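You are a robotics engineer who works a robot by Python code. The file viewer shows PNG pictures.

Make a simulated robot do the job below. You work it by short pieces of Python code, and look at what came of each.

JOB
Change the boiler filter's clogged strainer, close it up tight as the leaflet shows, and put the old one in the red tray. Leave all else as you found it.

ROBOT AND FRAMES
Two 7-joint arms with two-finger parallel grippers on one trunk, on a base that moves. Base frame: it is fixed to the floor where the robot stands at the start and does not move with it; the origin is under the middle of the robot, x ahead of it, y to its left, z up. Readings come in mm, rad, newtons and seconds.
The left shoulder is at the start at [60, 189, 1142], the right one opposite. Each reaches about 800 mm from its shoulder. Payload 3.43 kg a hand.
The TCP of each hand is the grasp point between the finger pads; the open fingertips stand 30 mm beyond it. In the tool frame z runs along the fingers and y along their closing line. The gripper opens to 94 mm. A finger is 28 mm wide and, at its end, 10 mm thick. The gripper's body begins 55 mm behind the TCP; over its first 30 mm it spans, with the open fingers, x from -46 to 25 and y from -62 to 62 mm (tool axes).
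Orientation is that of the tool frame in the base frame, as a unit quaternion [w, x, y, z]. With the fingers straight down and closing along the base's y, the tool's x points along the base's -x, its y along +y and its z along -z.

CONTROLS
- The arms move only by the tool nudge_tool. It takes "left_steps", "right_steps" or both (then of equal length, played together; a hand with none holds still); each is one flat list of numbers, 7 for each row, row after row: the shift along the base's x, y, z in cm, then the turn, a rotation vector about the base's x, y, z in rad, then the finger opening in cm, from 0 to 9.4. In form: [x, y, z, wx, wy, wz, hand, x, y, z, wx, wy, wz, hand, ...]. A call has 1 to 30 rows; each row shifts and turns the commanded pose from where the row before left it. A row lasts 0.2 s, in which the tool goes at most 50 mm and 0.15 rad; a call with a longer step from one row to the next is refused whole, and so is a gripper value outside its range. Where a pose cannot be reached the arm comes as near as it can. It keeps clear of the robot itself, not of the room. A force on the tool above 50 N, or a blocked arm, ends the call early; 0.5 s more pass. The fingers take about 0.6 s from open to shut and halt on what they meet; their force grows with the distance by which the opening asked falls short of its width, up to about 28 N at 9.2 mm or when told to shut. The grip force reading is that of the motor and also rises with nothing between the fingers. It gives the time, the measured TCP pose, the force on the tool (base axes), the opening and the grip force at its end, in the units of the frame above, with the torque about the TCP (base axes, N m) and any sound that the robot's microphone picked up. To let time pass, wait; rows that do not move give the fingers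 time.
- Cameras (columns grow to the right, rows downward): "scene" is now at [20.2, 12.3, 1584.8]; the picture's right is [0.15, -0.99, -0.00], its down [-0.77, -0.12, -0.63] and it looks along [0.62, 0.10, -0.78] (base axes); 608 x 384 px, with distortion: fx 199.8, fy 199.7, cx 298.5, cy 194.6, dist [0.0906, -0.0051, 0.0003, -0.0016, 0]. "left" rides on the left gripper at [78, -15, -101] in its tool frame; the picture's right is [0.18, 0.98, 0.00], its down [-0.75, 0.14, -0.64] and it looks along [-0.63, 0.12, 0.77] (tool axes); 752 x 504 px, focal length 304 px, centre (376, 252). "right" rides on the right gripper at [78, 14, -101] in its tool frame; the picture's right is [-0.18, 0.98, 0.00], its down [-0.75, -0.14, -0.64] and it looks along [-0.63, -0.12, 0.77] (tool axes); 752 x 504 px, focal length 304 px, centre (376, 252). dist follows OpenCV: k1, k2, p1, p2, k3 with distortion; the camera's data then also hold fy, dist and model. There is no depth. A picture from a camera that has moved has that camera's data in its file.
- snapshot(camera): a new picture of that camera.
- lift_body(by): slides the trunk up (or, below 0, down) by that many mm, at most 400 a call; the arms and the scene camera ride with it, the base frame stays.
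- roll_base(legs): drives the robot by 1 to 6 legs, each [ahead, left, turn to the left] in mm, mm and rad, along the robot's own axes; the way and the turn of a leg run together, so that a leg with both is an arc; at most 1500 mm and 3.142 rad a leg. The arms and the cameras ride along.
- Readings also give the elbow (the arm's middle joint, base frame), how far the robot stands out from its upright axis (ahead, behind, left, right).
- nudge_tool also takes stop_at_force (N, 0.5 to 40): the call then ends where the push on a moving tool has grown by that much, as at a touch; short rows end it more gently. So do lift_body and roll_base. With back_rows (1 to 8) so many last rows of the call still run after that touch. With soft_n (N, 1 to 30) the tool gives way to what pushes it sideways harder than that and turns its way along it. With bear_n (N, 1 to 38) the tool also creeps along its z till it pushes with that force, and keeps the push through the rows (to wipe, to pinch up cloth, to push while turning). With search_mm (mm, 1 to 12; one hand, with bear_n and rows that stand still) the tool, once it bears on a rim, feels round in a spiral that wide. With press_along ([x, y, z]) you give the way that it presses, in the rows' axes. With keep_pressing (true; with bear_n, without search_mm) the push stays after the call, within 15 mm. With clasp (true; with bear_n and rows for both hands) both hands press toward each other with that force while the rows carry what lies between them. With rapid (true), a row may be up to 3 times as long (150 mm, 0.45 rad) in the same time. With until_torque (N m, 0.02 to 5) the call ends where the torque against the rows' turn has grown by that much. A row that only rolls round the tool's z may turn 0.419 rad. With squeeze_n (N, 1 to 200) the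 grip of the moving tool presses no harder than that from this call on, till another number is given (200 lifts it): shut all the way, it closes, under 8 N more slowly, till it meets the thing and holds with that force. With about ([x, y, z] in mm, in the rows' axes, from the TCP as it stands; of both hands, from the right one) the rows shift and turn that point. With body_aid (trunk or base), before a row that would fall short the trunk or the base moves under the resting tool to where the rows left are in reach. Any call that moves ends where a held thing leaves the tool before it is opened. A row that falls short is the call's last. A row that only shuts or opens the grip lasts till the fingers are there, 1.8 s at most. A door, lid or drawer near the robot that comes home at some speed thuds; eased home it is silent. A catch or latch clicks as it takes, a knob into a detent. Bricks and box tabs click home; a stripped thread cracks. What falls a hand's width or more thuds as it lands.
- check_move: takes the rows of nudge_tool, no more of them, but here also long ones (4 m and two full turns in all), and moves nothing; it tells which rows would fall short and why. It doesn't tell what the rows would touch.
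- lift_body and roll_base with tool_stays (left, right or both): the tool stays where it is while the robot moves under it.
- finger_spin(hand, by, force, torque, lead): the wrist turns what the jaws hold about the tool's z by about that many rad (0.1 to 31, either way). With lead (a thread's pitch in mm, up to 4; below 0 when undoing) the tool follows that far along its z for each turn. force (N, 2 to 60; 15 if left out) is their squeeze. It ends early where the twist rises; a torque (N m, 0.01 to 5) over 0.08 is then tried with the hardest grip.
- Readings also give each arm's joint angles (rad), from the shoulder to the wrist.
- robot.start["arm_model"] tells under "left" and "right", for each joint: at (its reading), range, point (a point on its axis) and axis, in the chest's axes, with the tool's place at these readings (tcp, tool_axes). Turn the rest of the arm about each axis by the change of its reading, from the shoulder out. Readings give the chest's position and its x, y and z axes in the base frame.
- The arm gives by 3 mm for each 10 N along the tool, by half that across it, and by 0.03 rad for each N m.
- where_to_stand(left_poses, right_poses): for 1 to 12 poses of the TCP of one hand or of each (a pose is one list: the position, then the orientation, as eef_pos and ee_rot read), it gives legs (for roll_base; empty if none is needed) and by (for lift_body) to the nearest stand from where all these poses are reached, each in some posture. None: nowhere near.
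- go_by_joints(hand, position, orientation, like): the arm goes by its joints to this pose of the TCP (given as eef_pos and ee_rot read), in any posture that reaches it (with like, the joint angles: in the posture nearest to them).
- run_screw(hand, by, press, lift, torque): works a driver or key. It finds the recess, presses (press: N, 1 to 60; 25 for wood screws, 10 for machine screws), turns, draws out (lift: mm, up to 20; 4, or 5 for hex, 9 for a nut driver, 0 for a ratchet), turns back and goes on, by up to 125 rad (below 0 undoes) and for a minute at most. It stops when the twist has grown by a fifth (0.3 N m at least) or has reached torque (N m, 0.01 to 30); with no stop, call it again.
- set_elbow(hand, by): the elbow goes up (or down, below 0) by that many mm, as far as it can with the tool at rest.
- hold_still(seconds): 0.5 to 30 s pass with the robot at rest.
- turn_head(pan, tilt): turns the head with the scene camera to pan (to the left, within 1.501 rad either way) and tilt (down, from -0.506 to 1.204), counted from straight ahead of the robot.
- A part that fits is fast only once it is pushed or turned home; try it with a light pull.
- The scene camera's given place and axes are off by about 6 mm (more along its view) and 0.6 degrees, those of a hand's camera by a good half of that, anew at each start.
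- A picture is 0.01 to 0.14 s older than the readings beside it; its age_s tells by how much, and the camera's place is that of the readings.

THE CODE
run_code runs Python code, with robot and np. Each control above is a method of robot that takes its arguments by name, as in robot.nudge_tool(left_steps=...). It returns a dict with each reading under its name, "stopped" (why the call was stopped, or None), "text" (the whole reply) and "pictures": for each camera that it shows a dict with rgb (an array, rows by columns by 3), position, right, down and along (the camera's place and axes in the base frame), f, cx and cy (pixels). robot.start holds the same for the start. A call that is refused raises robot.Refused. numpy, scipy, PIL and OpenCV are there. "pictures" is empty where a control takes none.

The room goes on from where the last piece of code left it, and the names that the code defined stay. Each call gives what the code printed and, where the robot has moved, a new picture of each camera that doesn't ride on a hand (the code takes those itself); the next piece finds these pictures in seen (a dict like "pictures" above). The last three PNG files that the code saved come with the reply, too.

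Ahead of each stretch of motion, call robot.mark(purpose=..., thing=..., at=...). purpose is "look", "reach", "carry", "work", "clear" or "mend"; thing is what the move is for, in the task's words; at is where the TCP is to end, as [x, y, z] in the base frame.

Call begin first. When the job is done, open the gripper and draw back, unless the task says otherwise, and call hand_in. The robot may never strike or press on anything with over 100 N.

Request:
begin()

```text
The code runs in /workdir/runs/start0.
time_s: 0.0
left_eef_pos: [388.4, 141.1, 1114.7]
left_ee_rot: [0.0, 0.0, 1.0, 0.0]
left_ft_force: [0.0, -0.6, 0.0]
left_moment: [-0.02, -0.02, 0.03]
left_width: 93.9
left_grasp_force: 0.0
left_joint angles: [-0.141, 0.15, 0.051, 1.979, 0.0, 0.96, 0.141]
left_elbow: [149.1, 175.6, 1448.0]
right_eef_pos: [313.3, -157.6, 1087.4]
right_ee_rot: [0.0, 0.0, 1.0, 0.0]
right_ft_force: [1.3, 0.7, -0.1]
right_moment: [-0.01, -0.01, -0.01]
right_width: 94.2
right_grasp_force: 0.1
right_joint angles: [-0.126, -0.223, 0.41, 2.108, 0.0, 0.845, 0.126]
right_elbow: [84.2, -185.3, 1447.7]
trunk travel left (down, up): [-714.0, 276.0]
robot x, y, heading: [0.7, 0.3, -0.001]
stands out: [435.0, 230.0, 263.0, 262.0]
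chest position: [0.6, -0.1, 1140.8]
chest axes: [[1.0, 0.0, -0.0008], [0.0, 1.0, 0.0], [0.0008, 0.0, 1.0]]
head pan, tilt: [0.155, 0.887]
at 0 s; pictures: scene
```

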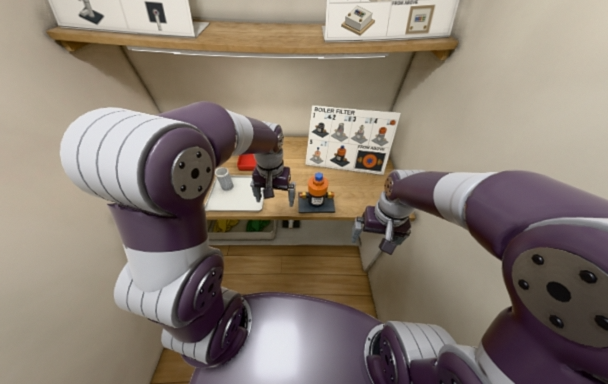

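```python
from PIL import Image
import cv2
print(robot.start.keys())
def save(p,name,scale=1,crop=None):
    im=Image.fromarray(np.asarray(p['rgb']).astype('uint8'))
    if crop: im=im.crop(crop)
    if scale!=1: im=im.resize((int(im.width*scale),int(im.height*scale)),Image.LANCZOS)
    im.save(name)
def snap(c):
    r=robot.snapshot(camera=c)
    return r['pictures'][c]
S=snap('scene');L=snap('left');R=snap('right')
print({k:v for k,v in S.items() if k!='rgb'})
print({k:v for k,v in L.items() if k!='rgb'})
save(S,'s.png',5,(190,90,420,250));save(L,'l.png',2);save(R,'r.png',2)
print(robot.start['arm_model'])
```

```text
dict_keys(['stopped', 'text', 'time_s', 'left_eef_pos', 'left_ee_rot', 'left_ft_force', 'left_moment', 'left_width', 'left_grasp_force', 'left_joint angles', 'left_elbow', 'right_eef_pos', 'right_ee_rot', 'right_ft_force', 'right_moment', 'right_width', 'right_grasp_force', 'right_joint angles', 'right_elbow', 'trunk travel left (down, up)', 'robot x, y, heading', 'stands out', 'chest position', 'chest axes', 'head pan, tilt', 'pictures', 'arm_model'])
{'position': array([  20.2,   12.3, 1584.8]), 'right': array([ 1.548e-01, -9.879e-01, -2.000e-04]), 'down': array([-0.7659, -0.1199, -0.6316]), 'along': array([ 0.624 ,  0.0979, -0.7753]), 'f': 199.8, 'cx': 298.5, 'cy': 194.6, 'fy': 199.7, 'dist': array([ 0.0906, -0.0051,  0.0003, -0.0016,  0.    ]), 'model': 'radial', 'age_s': 0.041}
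{'position': array([ 309.8,  127.3, 1215.2]), 'right': array([-1.830e-01,  9.831e-01,  1.000e-04]), 'down': array([0.7546, 0.1404, 0.6409]), 'along': array([ 0.6301,  0.1174, -0.7676]), 'f': 303.7, 'cx': 376.0, 'cy': 252.0, 'age_s': 0.024}
{'left': {'at': [-0.1419, 0.1501, 0.05149, 1.9799, -0.00017, 0.96011, 0.1419], 'range': [[-2.25147, 2.25147], [-0.31416, 2.70526], [-0.45379, 1.65806], [0.03491, 2.56563], [-2.86234, 2.86234], [-2.00713, 0.95993], [-3.00197, 3.00197]], 'point': [[59.2, 188.9, -99.6], [59.1, 188.9, 0.4], [82.5, 185.5, 157.4], [147.5, 176.2, 306.1], [237.4, 163.4, 284.9], [386.6, 142.1, 179.6], [386.7, 142.1, 109.6]], 'axis': [[-0.0008, 0.0, 1.0], [0.1414, 0.9899, 0.0001], [0.1414, 0.9899, 0.0001], [0.1414, 0.9899, 0.0001], [-0.8115, 0.1159, 0.5728], [0.1415, 0.9899, 0.0001], [-0.0009, 0.0, 1.0]], 'slides': [False, False, False, False, False, False, False], 'tcp': [386.8, 142.1, -25.4], 'tool_axes': [[-1.0, 0.0, -0.0009], [0.0, 1.0, 0.0], [0.0009, 0.0, -1.0]]}, 'right': {'at': [-0.12584, -0.22288, 0.41085, 2.10906, -0.00017, 0.84439, 0.12601], 'range': [[-2.25147, 2.25147], [-0.31416, 2.70526], [-0.45379, 1.65806], [0.03491, 2.56563], [-2.86234, 2.86234], [-2.00713, 0.95993], [-3.00197, 3.00197]], 'point': [[59.2, -188.8, -99.5], [59.1, -188.8, 0.5], [24.2, -193.2, 155.3], [87.3, -185.2, 304.8], [174.4, -174.1, 273.3], [310.9, -156.9, 151.3], [310.9, -156.9, 81.3]], 'axis': [[0.0008, 0.0, -1.0], [-0.1256, 0.9921, -0.0001], [-0.1256, 0.9921, -0.0001], [-0.1256, 0.9921, -0.0001], [0.7423, 0.0938, -0.6635], [-0.1256, 0.9921, -0.0002], [0.0009, -0.0001, -1.0]], 'slides': [False, False, False, False, False, False, False], 'tcp': [311.1, -156.9, -53.7], 'tool_axes': [[-1.0, 0.0, -0.0009], [0.0, 1.0, -0.0001], [0.0009, -0.0001, -1.0]]}}
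at 0 s; pictures: s.png, l.png, r.png
```

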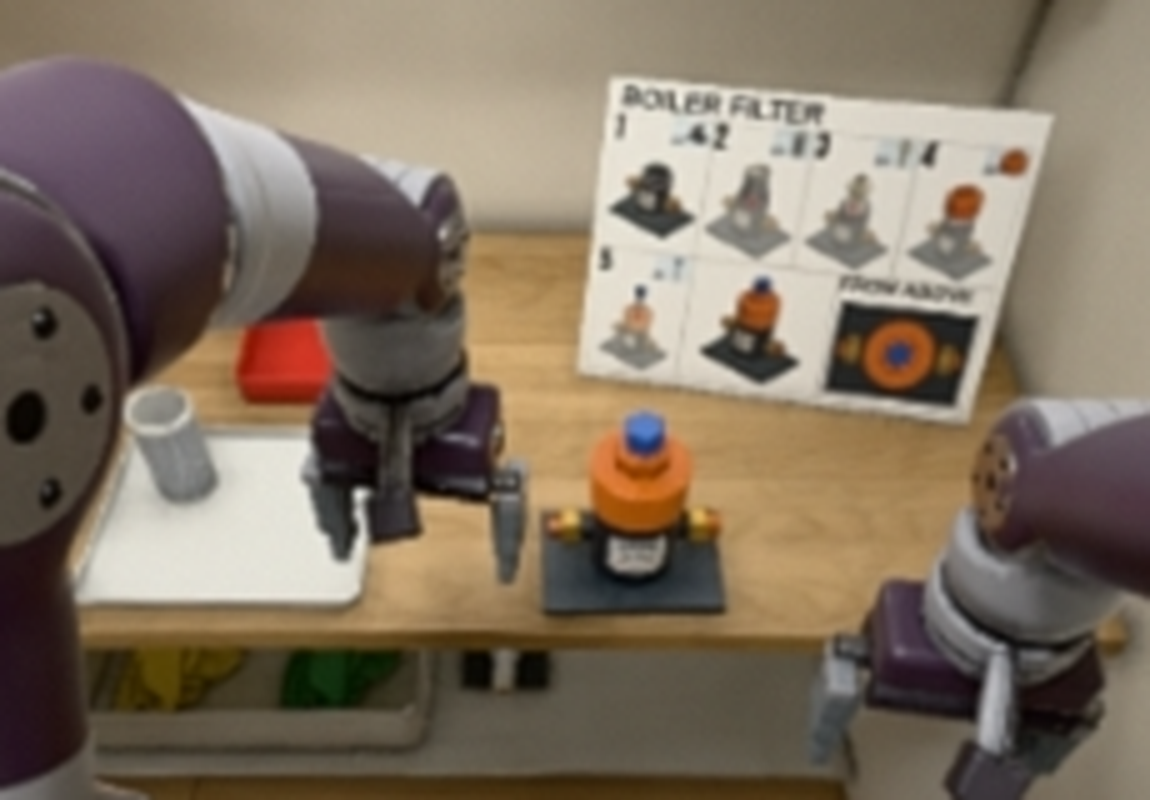

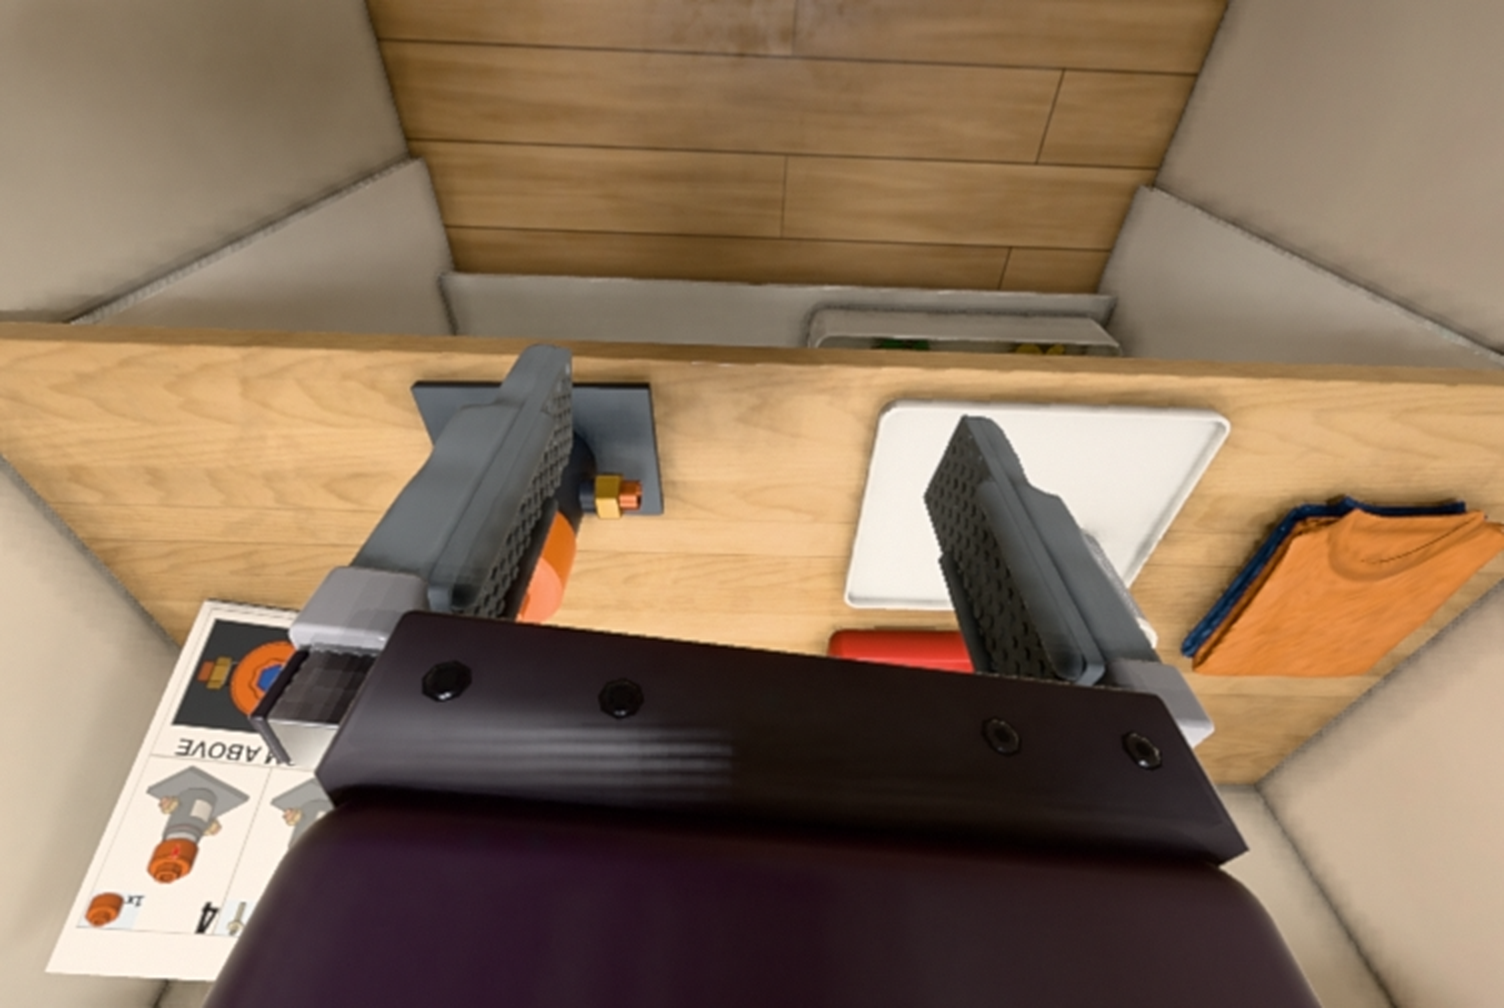

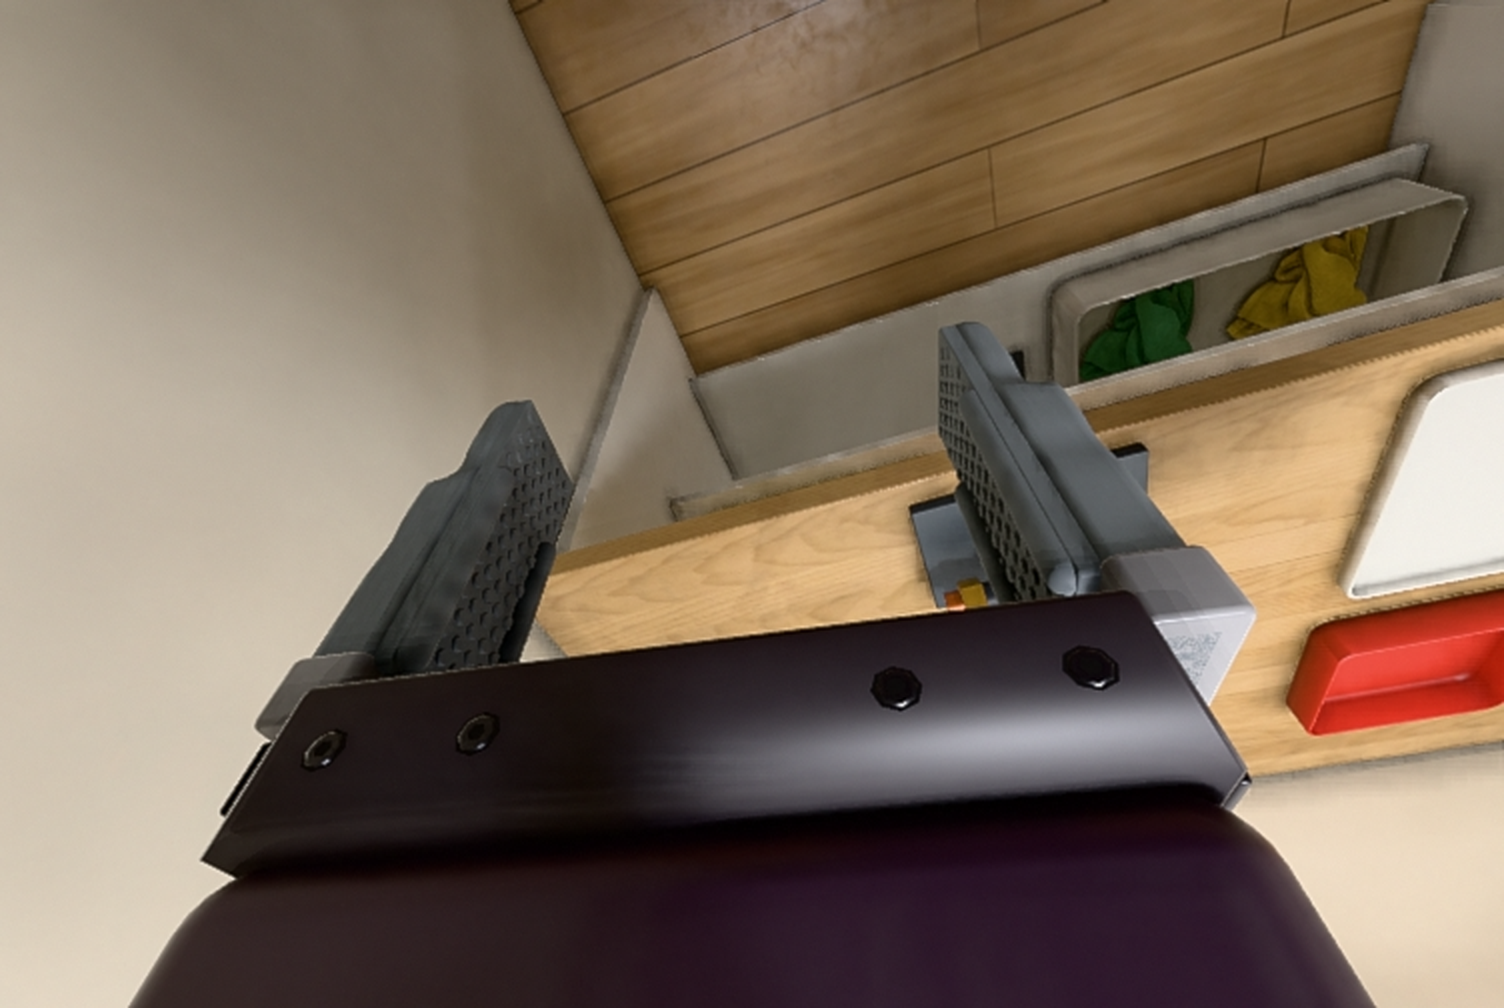

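```python
from scipy.spatial.transform import Rotation as Rot
def ray(p,u,v):
    if 'dist' in p and p['dist'] is not None:
        K=np.array([[p['f'],0,p['cx']],[0,p.get('fy',p['f']),p['cy']],[0,0,1]])
        x,y=cv2.undistortPoints(np.array([[[u,v]]],float),K,np.array(p['dist'],float))[0,0]
    else:
        x=(u-p['cx'])/p['f'];y=(v-p['cy'])/p['f']
    d=np.array(p['right'])*x+np.array(p['down'])*y+np.array(p['along'])
    return np.array(p['position'],float),d/np.linalg.norm(d)
def onz(p,u,v,z):
    o,d=ray(p,u,v);return o+d*(z-o[2])/d[2]
def proj(p,X):
    X=np.array(X,float)-p['position']
    c=np.array([X@p['right'],X@p['down'],X@p['along']])
    if 'dist' in p and p['dist'] is not None:
        K=np.array([[p['f'],0,p['cx']],[0,p.get('fy',p['f']),p['cy']],[0,0,1]])
        return cv2.projectPoints(c[None],np.zeros(3),np.zeros(3),K,np.array(p['dist'],float))[0][0,0]
    return np.array([p['cx']+p['f']*c[0]/c[2],p['cy']+p['f']*c[1]/c[2]])
def tri(*obs):
    A=np.zeros((3,3));b=np.zeros(3);rs=[]
    for p,u,v in obs:
        o,d=ray(p,u,v);M=np.eye(3)-np.outer(d,d);A+=M;b+=M@o;rs.append((o,M))
    X=np.linalg.solve(A,b)
    return X.round(1),[round(float(np.linalg.norm(M@(X-o))),1) for o,M in rs]
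def s5(u,v): return (S,190+u/5-.5,90+v/5-.5)
print('plate front-left',tri(s5(543,612),(L,650/2,385/2),(R,1146/2,446/2)))
print('plate front-right',tri(s5(725,611),(L,413/2,383/2),(R,910/2,506/2)))
print('tray FR',tri(s5(358,602),(L,885/2,402/2),(R,1425/2,375/2)))
print('leaflet BR',tri(s5(968,422),(L,203/2,601/2)))
print('leaflet TR',tri(s5(1053,116),(L,47/2,971/2)))
im=Image.fromarray(L['rgb']).crop((0,280,200,504)).rotate(180).resize((1000,1120),Image.LANCZOS);im.save('l.png')
save(S,'s.png',10,(300,100,410,180))
save(S,'s2.png',2.5)
```

```text
plate front-left (array([535.9,  94.5, 819.2]), [1.4, 1.2, 0.2])
plate front-right (array([565.4, -74.3, 817.1]), [3.7, 3.2, 1.8])
tray FR (array([515.7, 266.3, 820.2]), [2.7, 2.9, 5.4])
leaflet BR (array([ 842.8, -310.5,  825.3]), [2.4, 2.4])
leaflet TR (array([ 990.1, -314.2, 1081.2]), [3.7, 3.7])
at 0 s; pictures: l.png, s.png, s2.png
```

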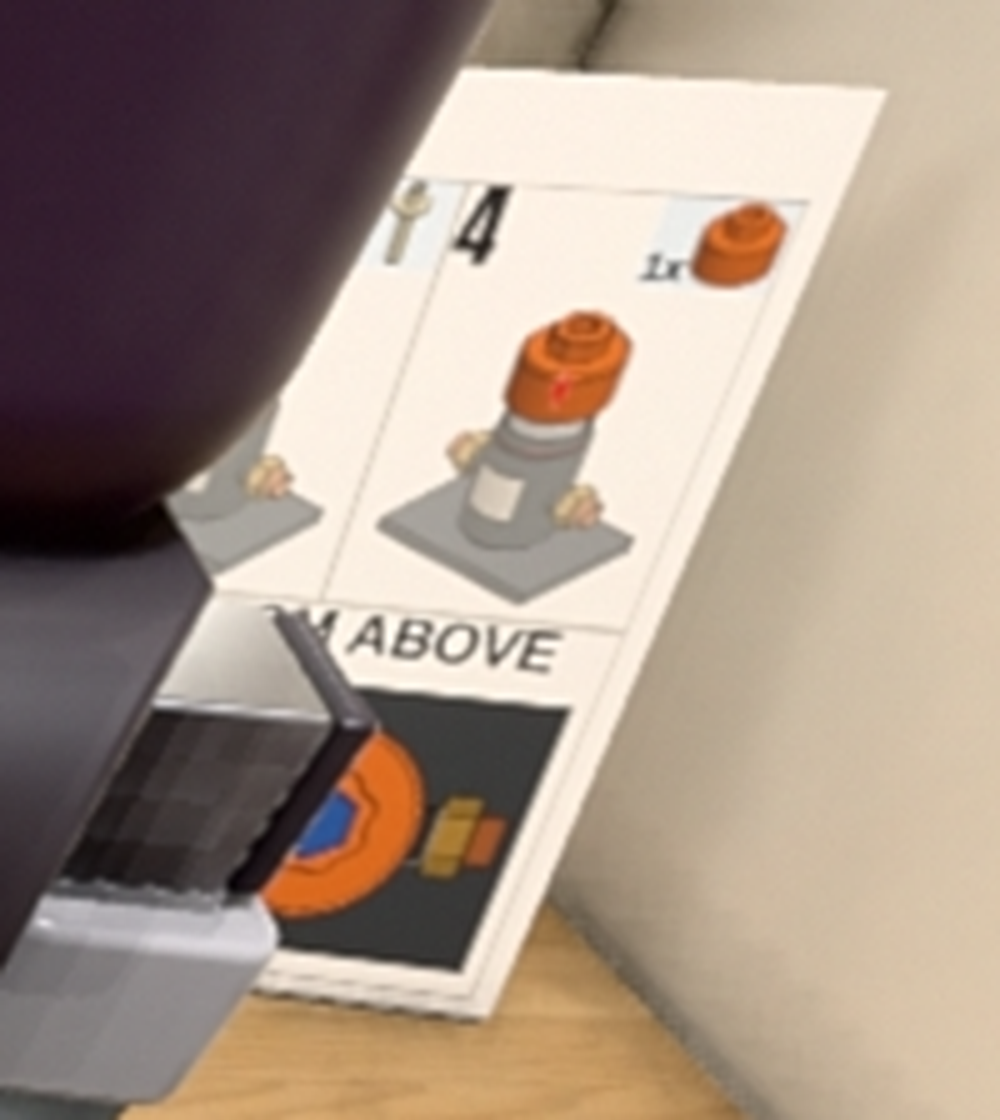

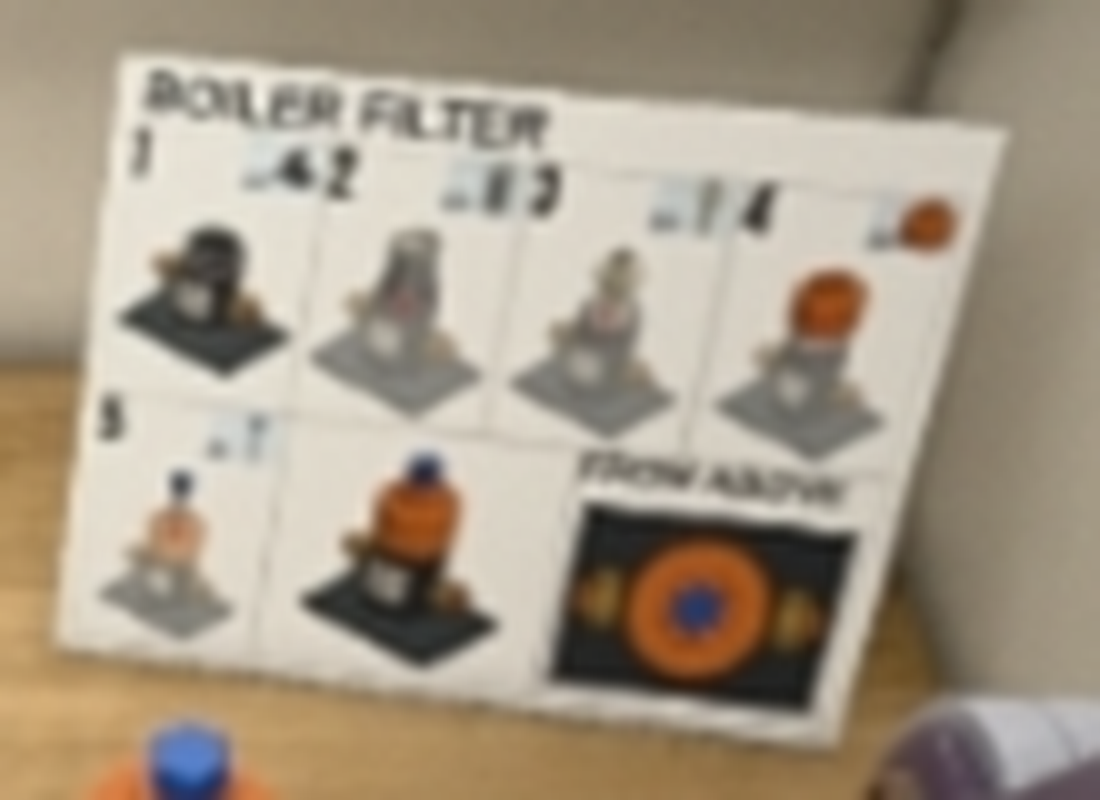

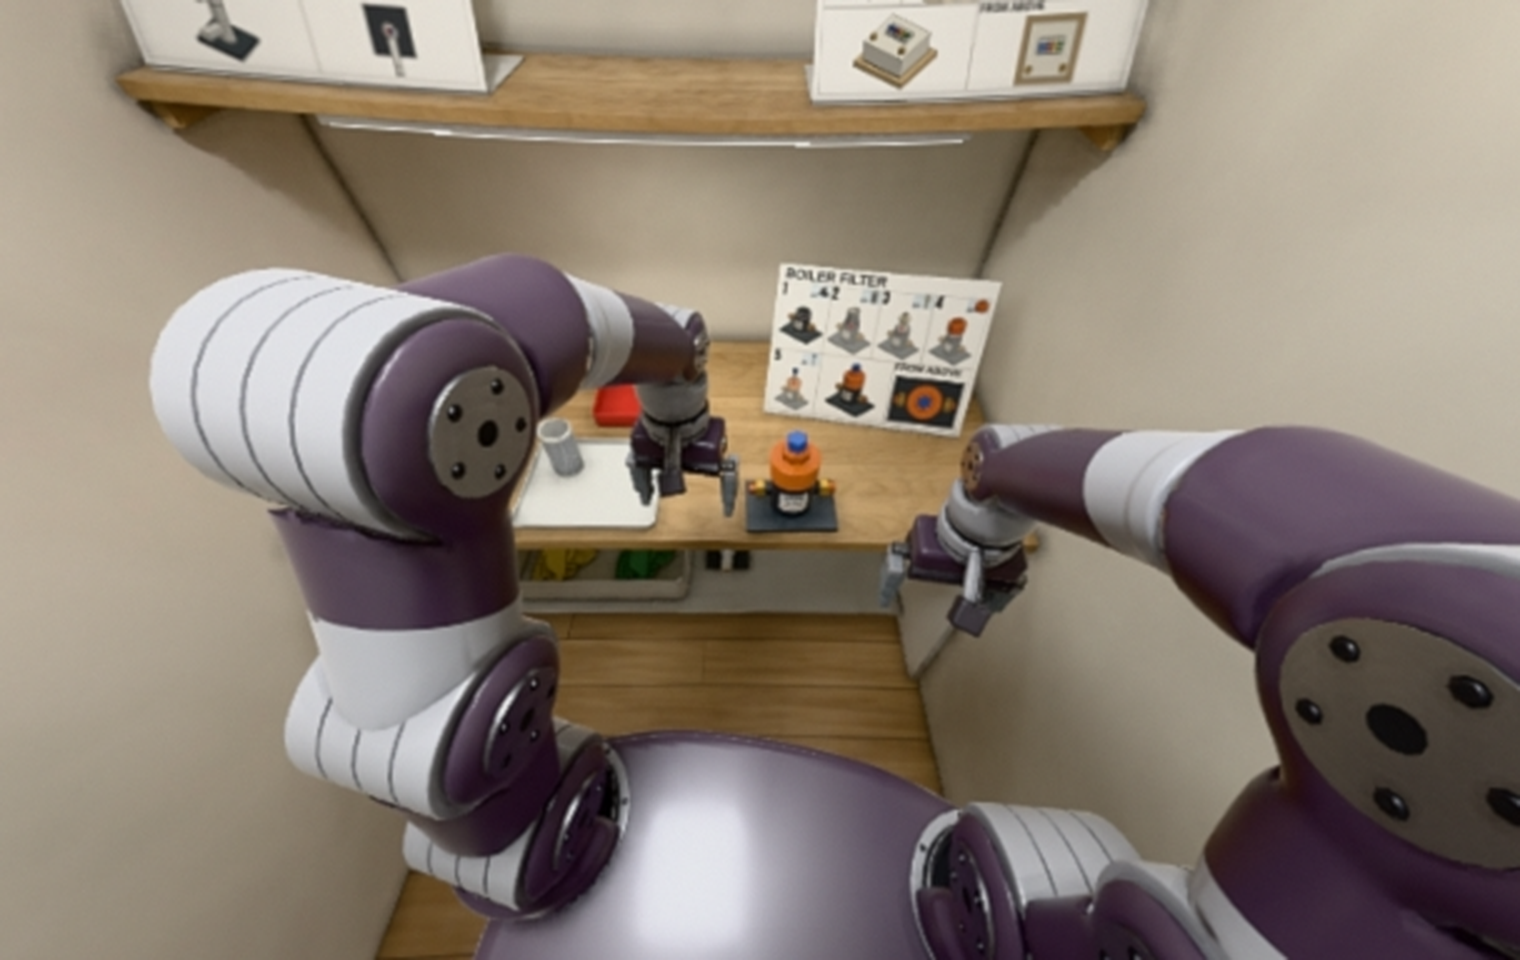

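```python
def s5z(u,v,z): 
    p,a,b=s5(u,v);return onz(p,a,b,z).round(0)
print('new strainer base',s5z(187,480,815))
print('tray corners',s5z(75,602,820),s5z(360,602,820),onz(L,847/2,605/2,820),onz(L,1228/2,418/2,820))
print('red',tri(s5(240,375),), ) if False else None
print('red R',onz(R,1305/2,625/2,845),onz(R,1310/2,733/2,845),onz(L,832/2,635/2,845),s5z(238,375,845),s5z(250,322,845))
print('bench edge',onz(L,0,340/2,810),onz(L,750,385/2,810),s5z(100,632,810),s5z(800,632,810))
print('plate back-left',onz(L,663/2,512/2,819),s5z(545,512,819))
print('blue top ray',[s5z(646,425,z) for z in (960,980,1000,1020)])
print('leaflet',s5z(580,372,822))
print('floor corners',onz(L,412/2,158/2,0),onz(L,1150/2,188/2,0),onz(L,365/2,0,0),onz(L,1228/2,0,0), onz(R,510/2,0,0),onz(R,645/2,285/2,0))
print('low shelf',tri((L,443/2,274/2),(R,692/2,378/2)),tri((L,1113/2,296/2),(R,1425/2,145/2)))
save(S,'s.png',12,(285,160,350,225))
```

```text
new strainer base [643. 479. 815.]
tray corners [481. 518. 820.] [519. 264. 820.] [744.4240456  303.37683837 820.        ] [484.70590461 526.95750936 820.        ]
red R [742.69982237 258.3210987  845.        ] [941.18330383 334.04172567 845.        ] [761.98693692 290.33176151 845.        ] [771. 464. 845.] [857. 480. 845.]
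bench edge [ 591.02067771 -362.69854435  810.        ] [426.3637131  717.40430272 810.        ] [459. 488. 810.] [ 556. -140.  810.]
plate back-left [657.81952635 114.35693113 819.        ] [654. 112. 819.]
blue top ray [array([649.,  21., 960.]), array([629.,  21., 980.]), array([ 609.,   21., 1000.]), array([ 589.,   20., 1020.])]
leaflet [860. 104. 822.]
floor corners [ 634.52031904 -422.91717988    0.        ] [439.61121223 887.27816625   0.        ] [ 422.53821639 -457.61585212    0.        ] [179.37542602 848.6888146    0.        ] [ 171.52022204 -500.297182      0.        ] [ 6.21972458e+02 -4.27665436e+02  2.27373675e-13]
low shelf (array([ 818. , -380. ,   37.5]), [1.6, 1.6]) (array([614.2, 885. ,  71.1]), [0.4, 0.4])
at 0 s; pictures: s.png
```

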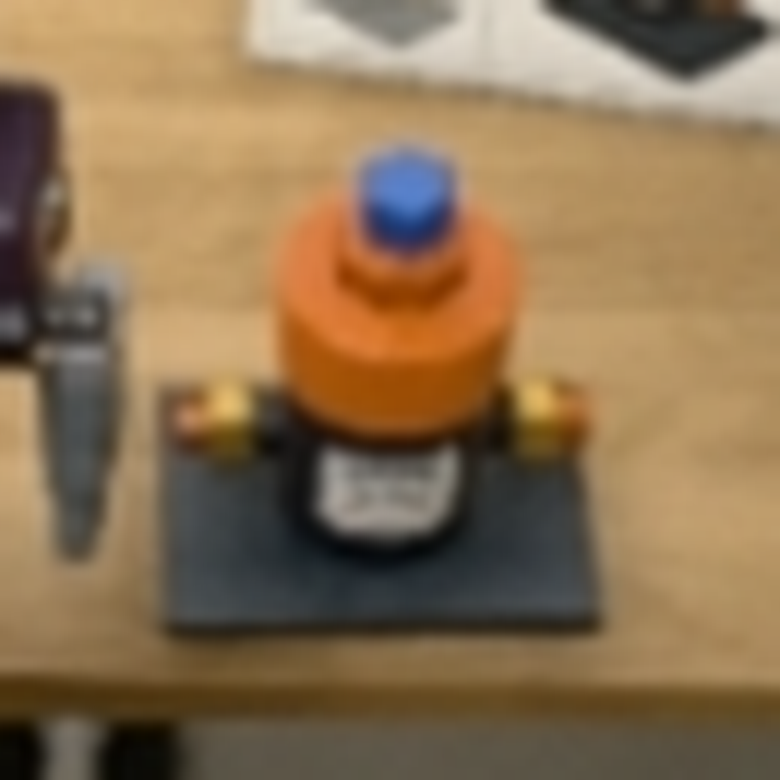

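```python
TH=0.173
U=np.array([np.cos(TH),np.sin(TH),0]);V=np.array([-np.sin(TH),np.cos(TH),0]);Z=np.array([0,0,1.])
def B(u,v,z): return U*u+V*v+Z*z
def toB(X): X=np.array(X);return np.array([X@U,X@V,X[2]])
BL=np.array([862,104,823.]);BR=np.array([842.8,-310.5,825.3]);TR=np.array([990,-314,1081.]);TL=BL+TR-BR
print(proj(S,TL),(190+612/5,90+77/5))
def moved(p,u,v,dz,th=TH):
    Rm=Rot.from_rotvec([0,0,th]).as_matrix()
    q=dict(p);q['position']=Rm@p['position']+B(u,v,dz)
    for k in('right','down','along'):q[k]=Rm@p[k]
    return q
from PIL import ImageDraw
out=Image.new('RGB',(1504,504))
for i,p in enumerate((L,R)):
    im=Image.fromarray(p['rgb']);d=ImageDraw.Draw(im)
    for (u,v,dz),c in (((250,0,80),'red'),((250,0,0),'lime'),((125,0,80),'cyan')):
        q=moved(p,u,v,dz,TH*u/250)
        pts=[tuple(proj(q,X)) for X in (BL,BR,TR,TL,BL)]
        d.line(pts,fill=c,width=2)
        x,y=proj(q,[610,21,1000]);d.ellipse((x-4,y-4,x+4,y+4),outline=c,width=2)
    out.paste(im,(752*i,0))
out.save('o.png')
def qd(yaw): 
    q=(Rot.from_rotvec([0,0,yaw])*Rot.from_quat([0,1,0,0])).as_quat();return [q[3],*q[:3]]
print(robot.where_to_stand(left_poses=[[610,21,1050]+qd(TH),[610,21,900]+qd(TH),[643,479,890]+qd(TH),[805,385,900]+qd(TH)],right_poses=[[610,21,1130]+qd(TH),[610,21,950]+qd(TH)])['text'])
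```

```text
[311.62530652 105.14326278] (312.4, 105.4)
legs: [[300.0, 75.0, 0.0]]
by: 0.0
at 0 s; pictures: scene, o.png
```

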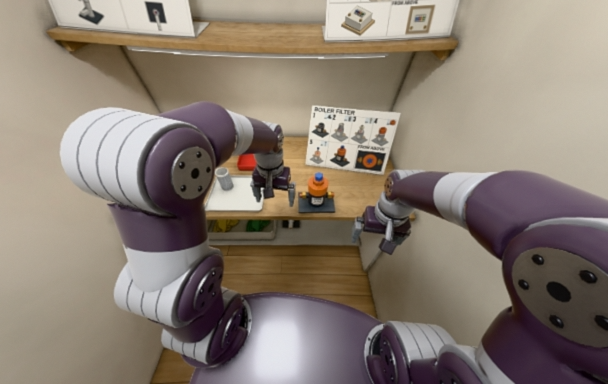

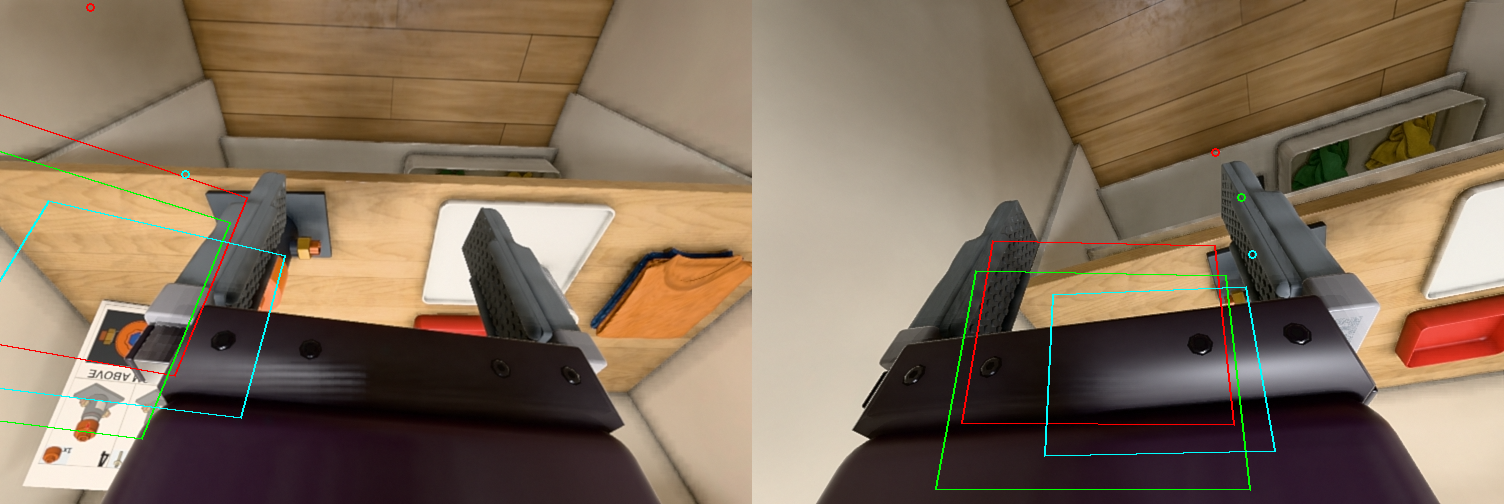

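```python
def show(r,keys=None):
    print('stopped:',r['stopped'])
    for k in r:
        if k in('text','pictures','stopped','chest axes','stands out','head pan, tilt','trunk travel left (down, up)'):continue
        if keys and not any(k.startswith(x) for x in keys):continue
        print(' ',k,r[k])
robot.mark(purpose='reach',thing='boiler filter',at=list(B(563,-158,1167).round()))
r=robot.lift_body(by=80)
r=robot.roll_base(legs=[[250,22,TH]])
print(r['text'])
S1=snap('scene');L1=snap('left');R1=snap('right')
def saver(p,name,scale=2,crop=None):
    im=Image.fromarray(p['rgb'])
    if crop: im=im.crop(crop)
    im=im.rotate(180).resize((int(im.width*scale),int(im.height*scale)),Image.LANCZOS);im.save(name)
saver(L1,'l.png');saver(R1,'r.png')
```

```text
time_s: 3.8
left_eef_pos: [600.7, 249.2, 1195.0]
left_ee_rot: [-0.002, -0.085, 0.996, -0.001]
left_ft_force: [0.6, 1.2, 0.3]
left_moment: [0.01, 0.01, 0.02]
left_width: 93.9
left_grasp_force: 0.0
left_joint angles: [-0.141, 0.161, 0.033, 1.99, 0.0, 0.96, 0.141]
left_elbow: [355.0, 244.1, 1525.6]
right_eef_pos: [578.1, -57.7, 1166.3]
right_ee_rot: [-0.002, -0.086, 0.996, 0.0]
right_ft_force: [-0.3, -0.6, 1.0]
right_moment: [0.05, 0.0, 0.02]
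right_width: 94.2
right_grasp_force: 0.1
right_joint angles: [-0.126, -0.223, 0.412, 2.107, 0.0, 0.846, 0.126]
right_elbow: [359.1, -124.3, 1524.8]
trunk travel left (down, up): [-793.0, 197.0]
robot x, y, heading: [239.1, 40.7, 0.17]
stands out: [436.0, 240.0, 263.0, 262.0]
chest position: [243.3, 43.0, 1222.0]
chest axes: [[0.9853, 0.1708, -0.0019], [-0.1708, 0.9853, -0.0001], [0.0019, 0.0004, 1.0]]
head pan, tilt: [0.155, 0.887]
at 4 s; pictures: scene, l.png, r.png
```

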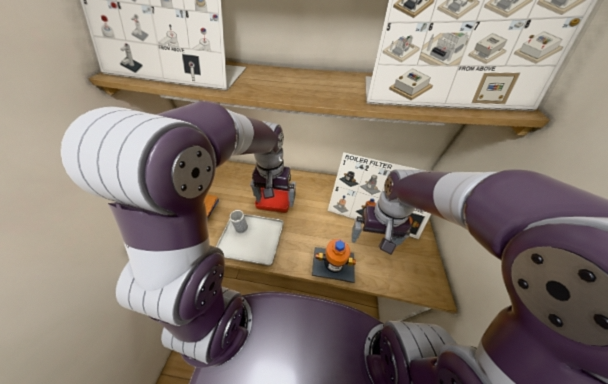

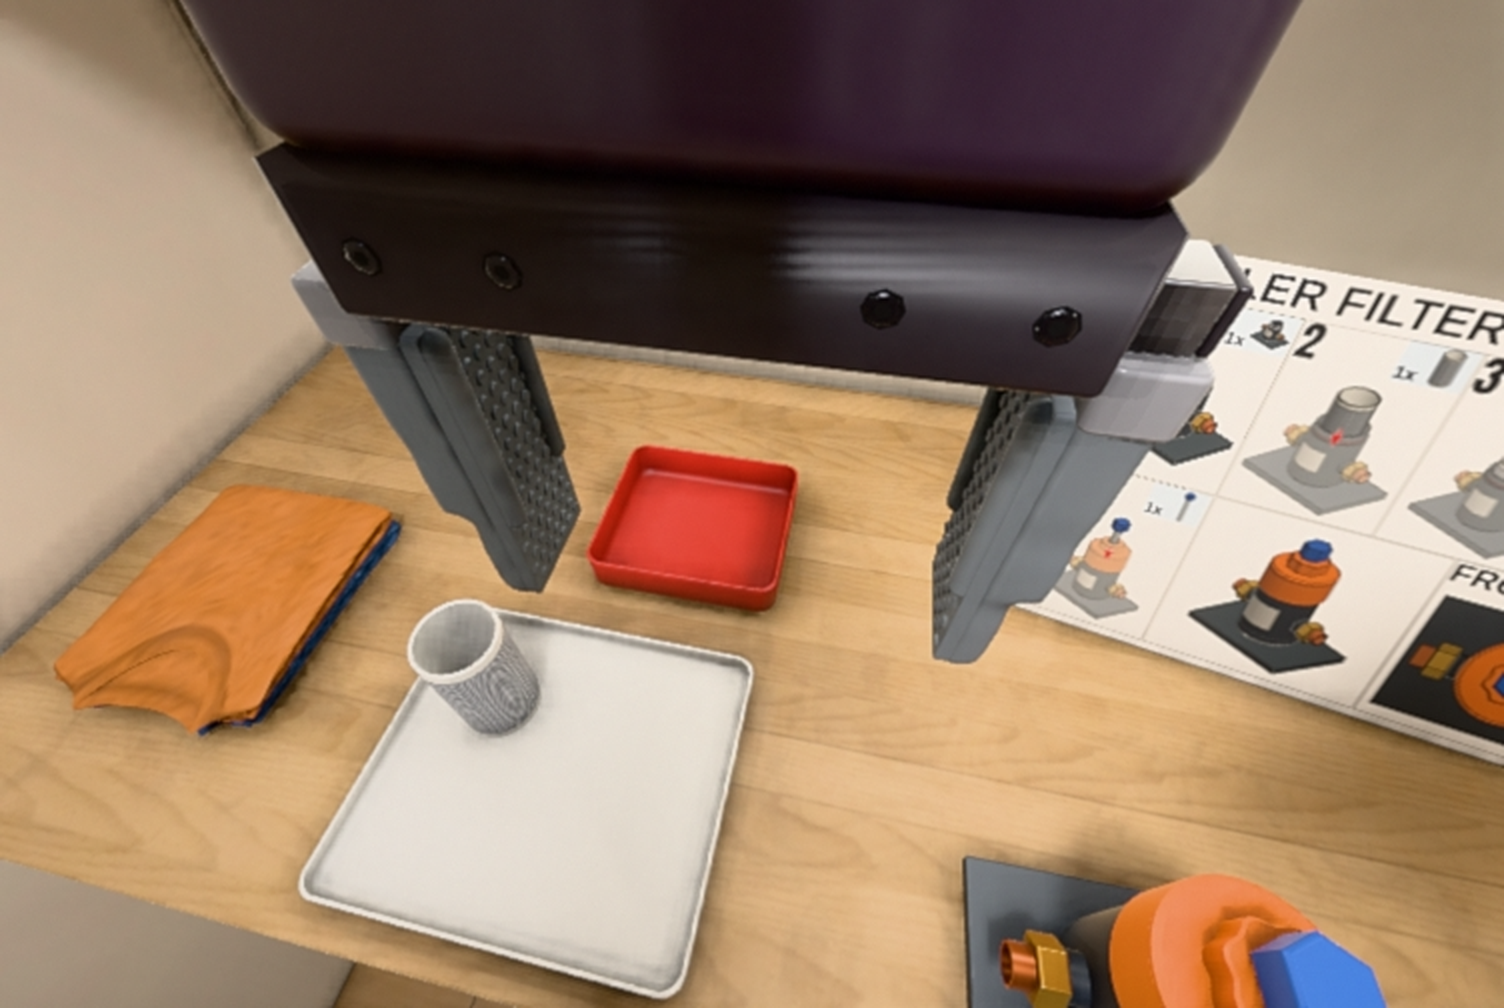

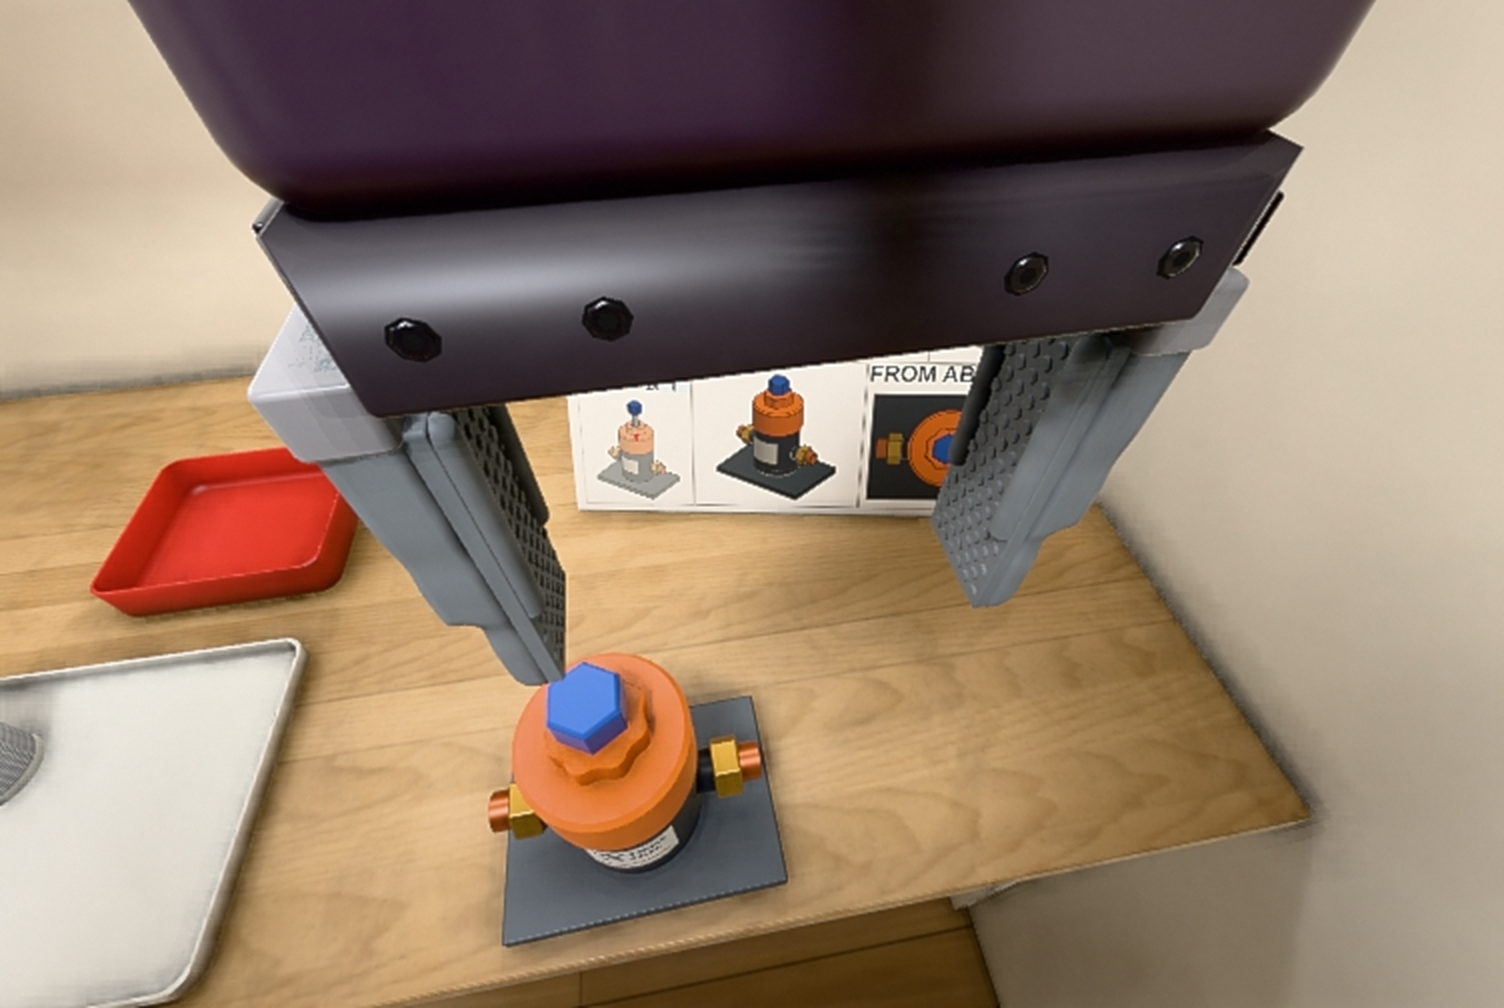

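```python
def avg(c,n=6):
    ps=[snap(c) for i in range(n)]
    p=dict(ps[-1]);p['rgb']=np.mean([q['rgb'] for q in ps],0).round().astype('uint8');return p
L1=avg('left');R1=avg('right');S1=avg('scene')
def rc(p,name,box,scale):
    # box in rotated 1x coords
    im=Image.fromarray(p['rgb']).rotate(180).crop(box);im=im.resize((int(im.width*scale),int(im.height*scale)),Image.BICUBIC);im.save(name)
rc(L1,'l.png',(520,130,752,380),5)
rc(R1,'r.png',(230,310,410,480),7)
save(S1,'s.png',8,(320,140,440,290))
```

```text
at 4 s; pictures: l.png, r.png, s.png
```

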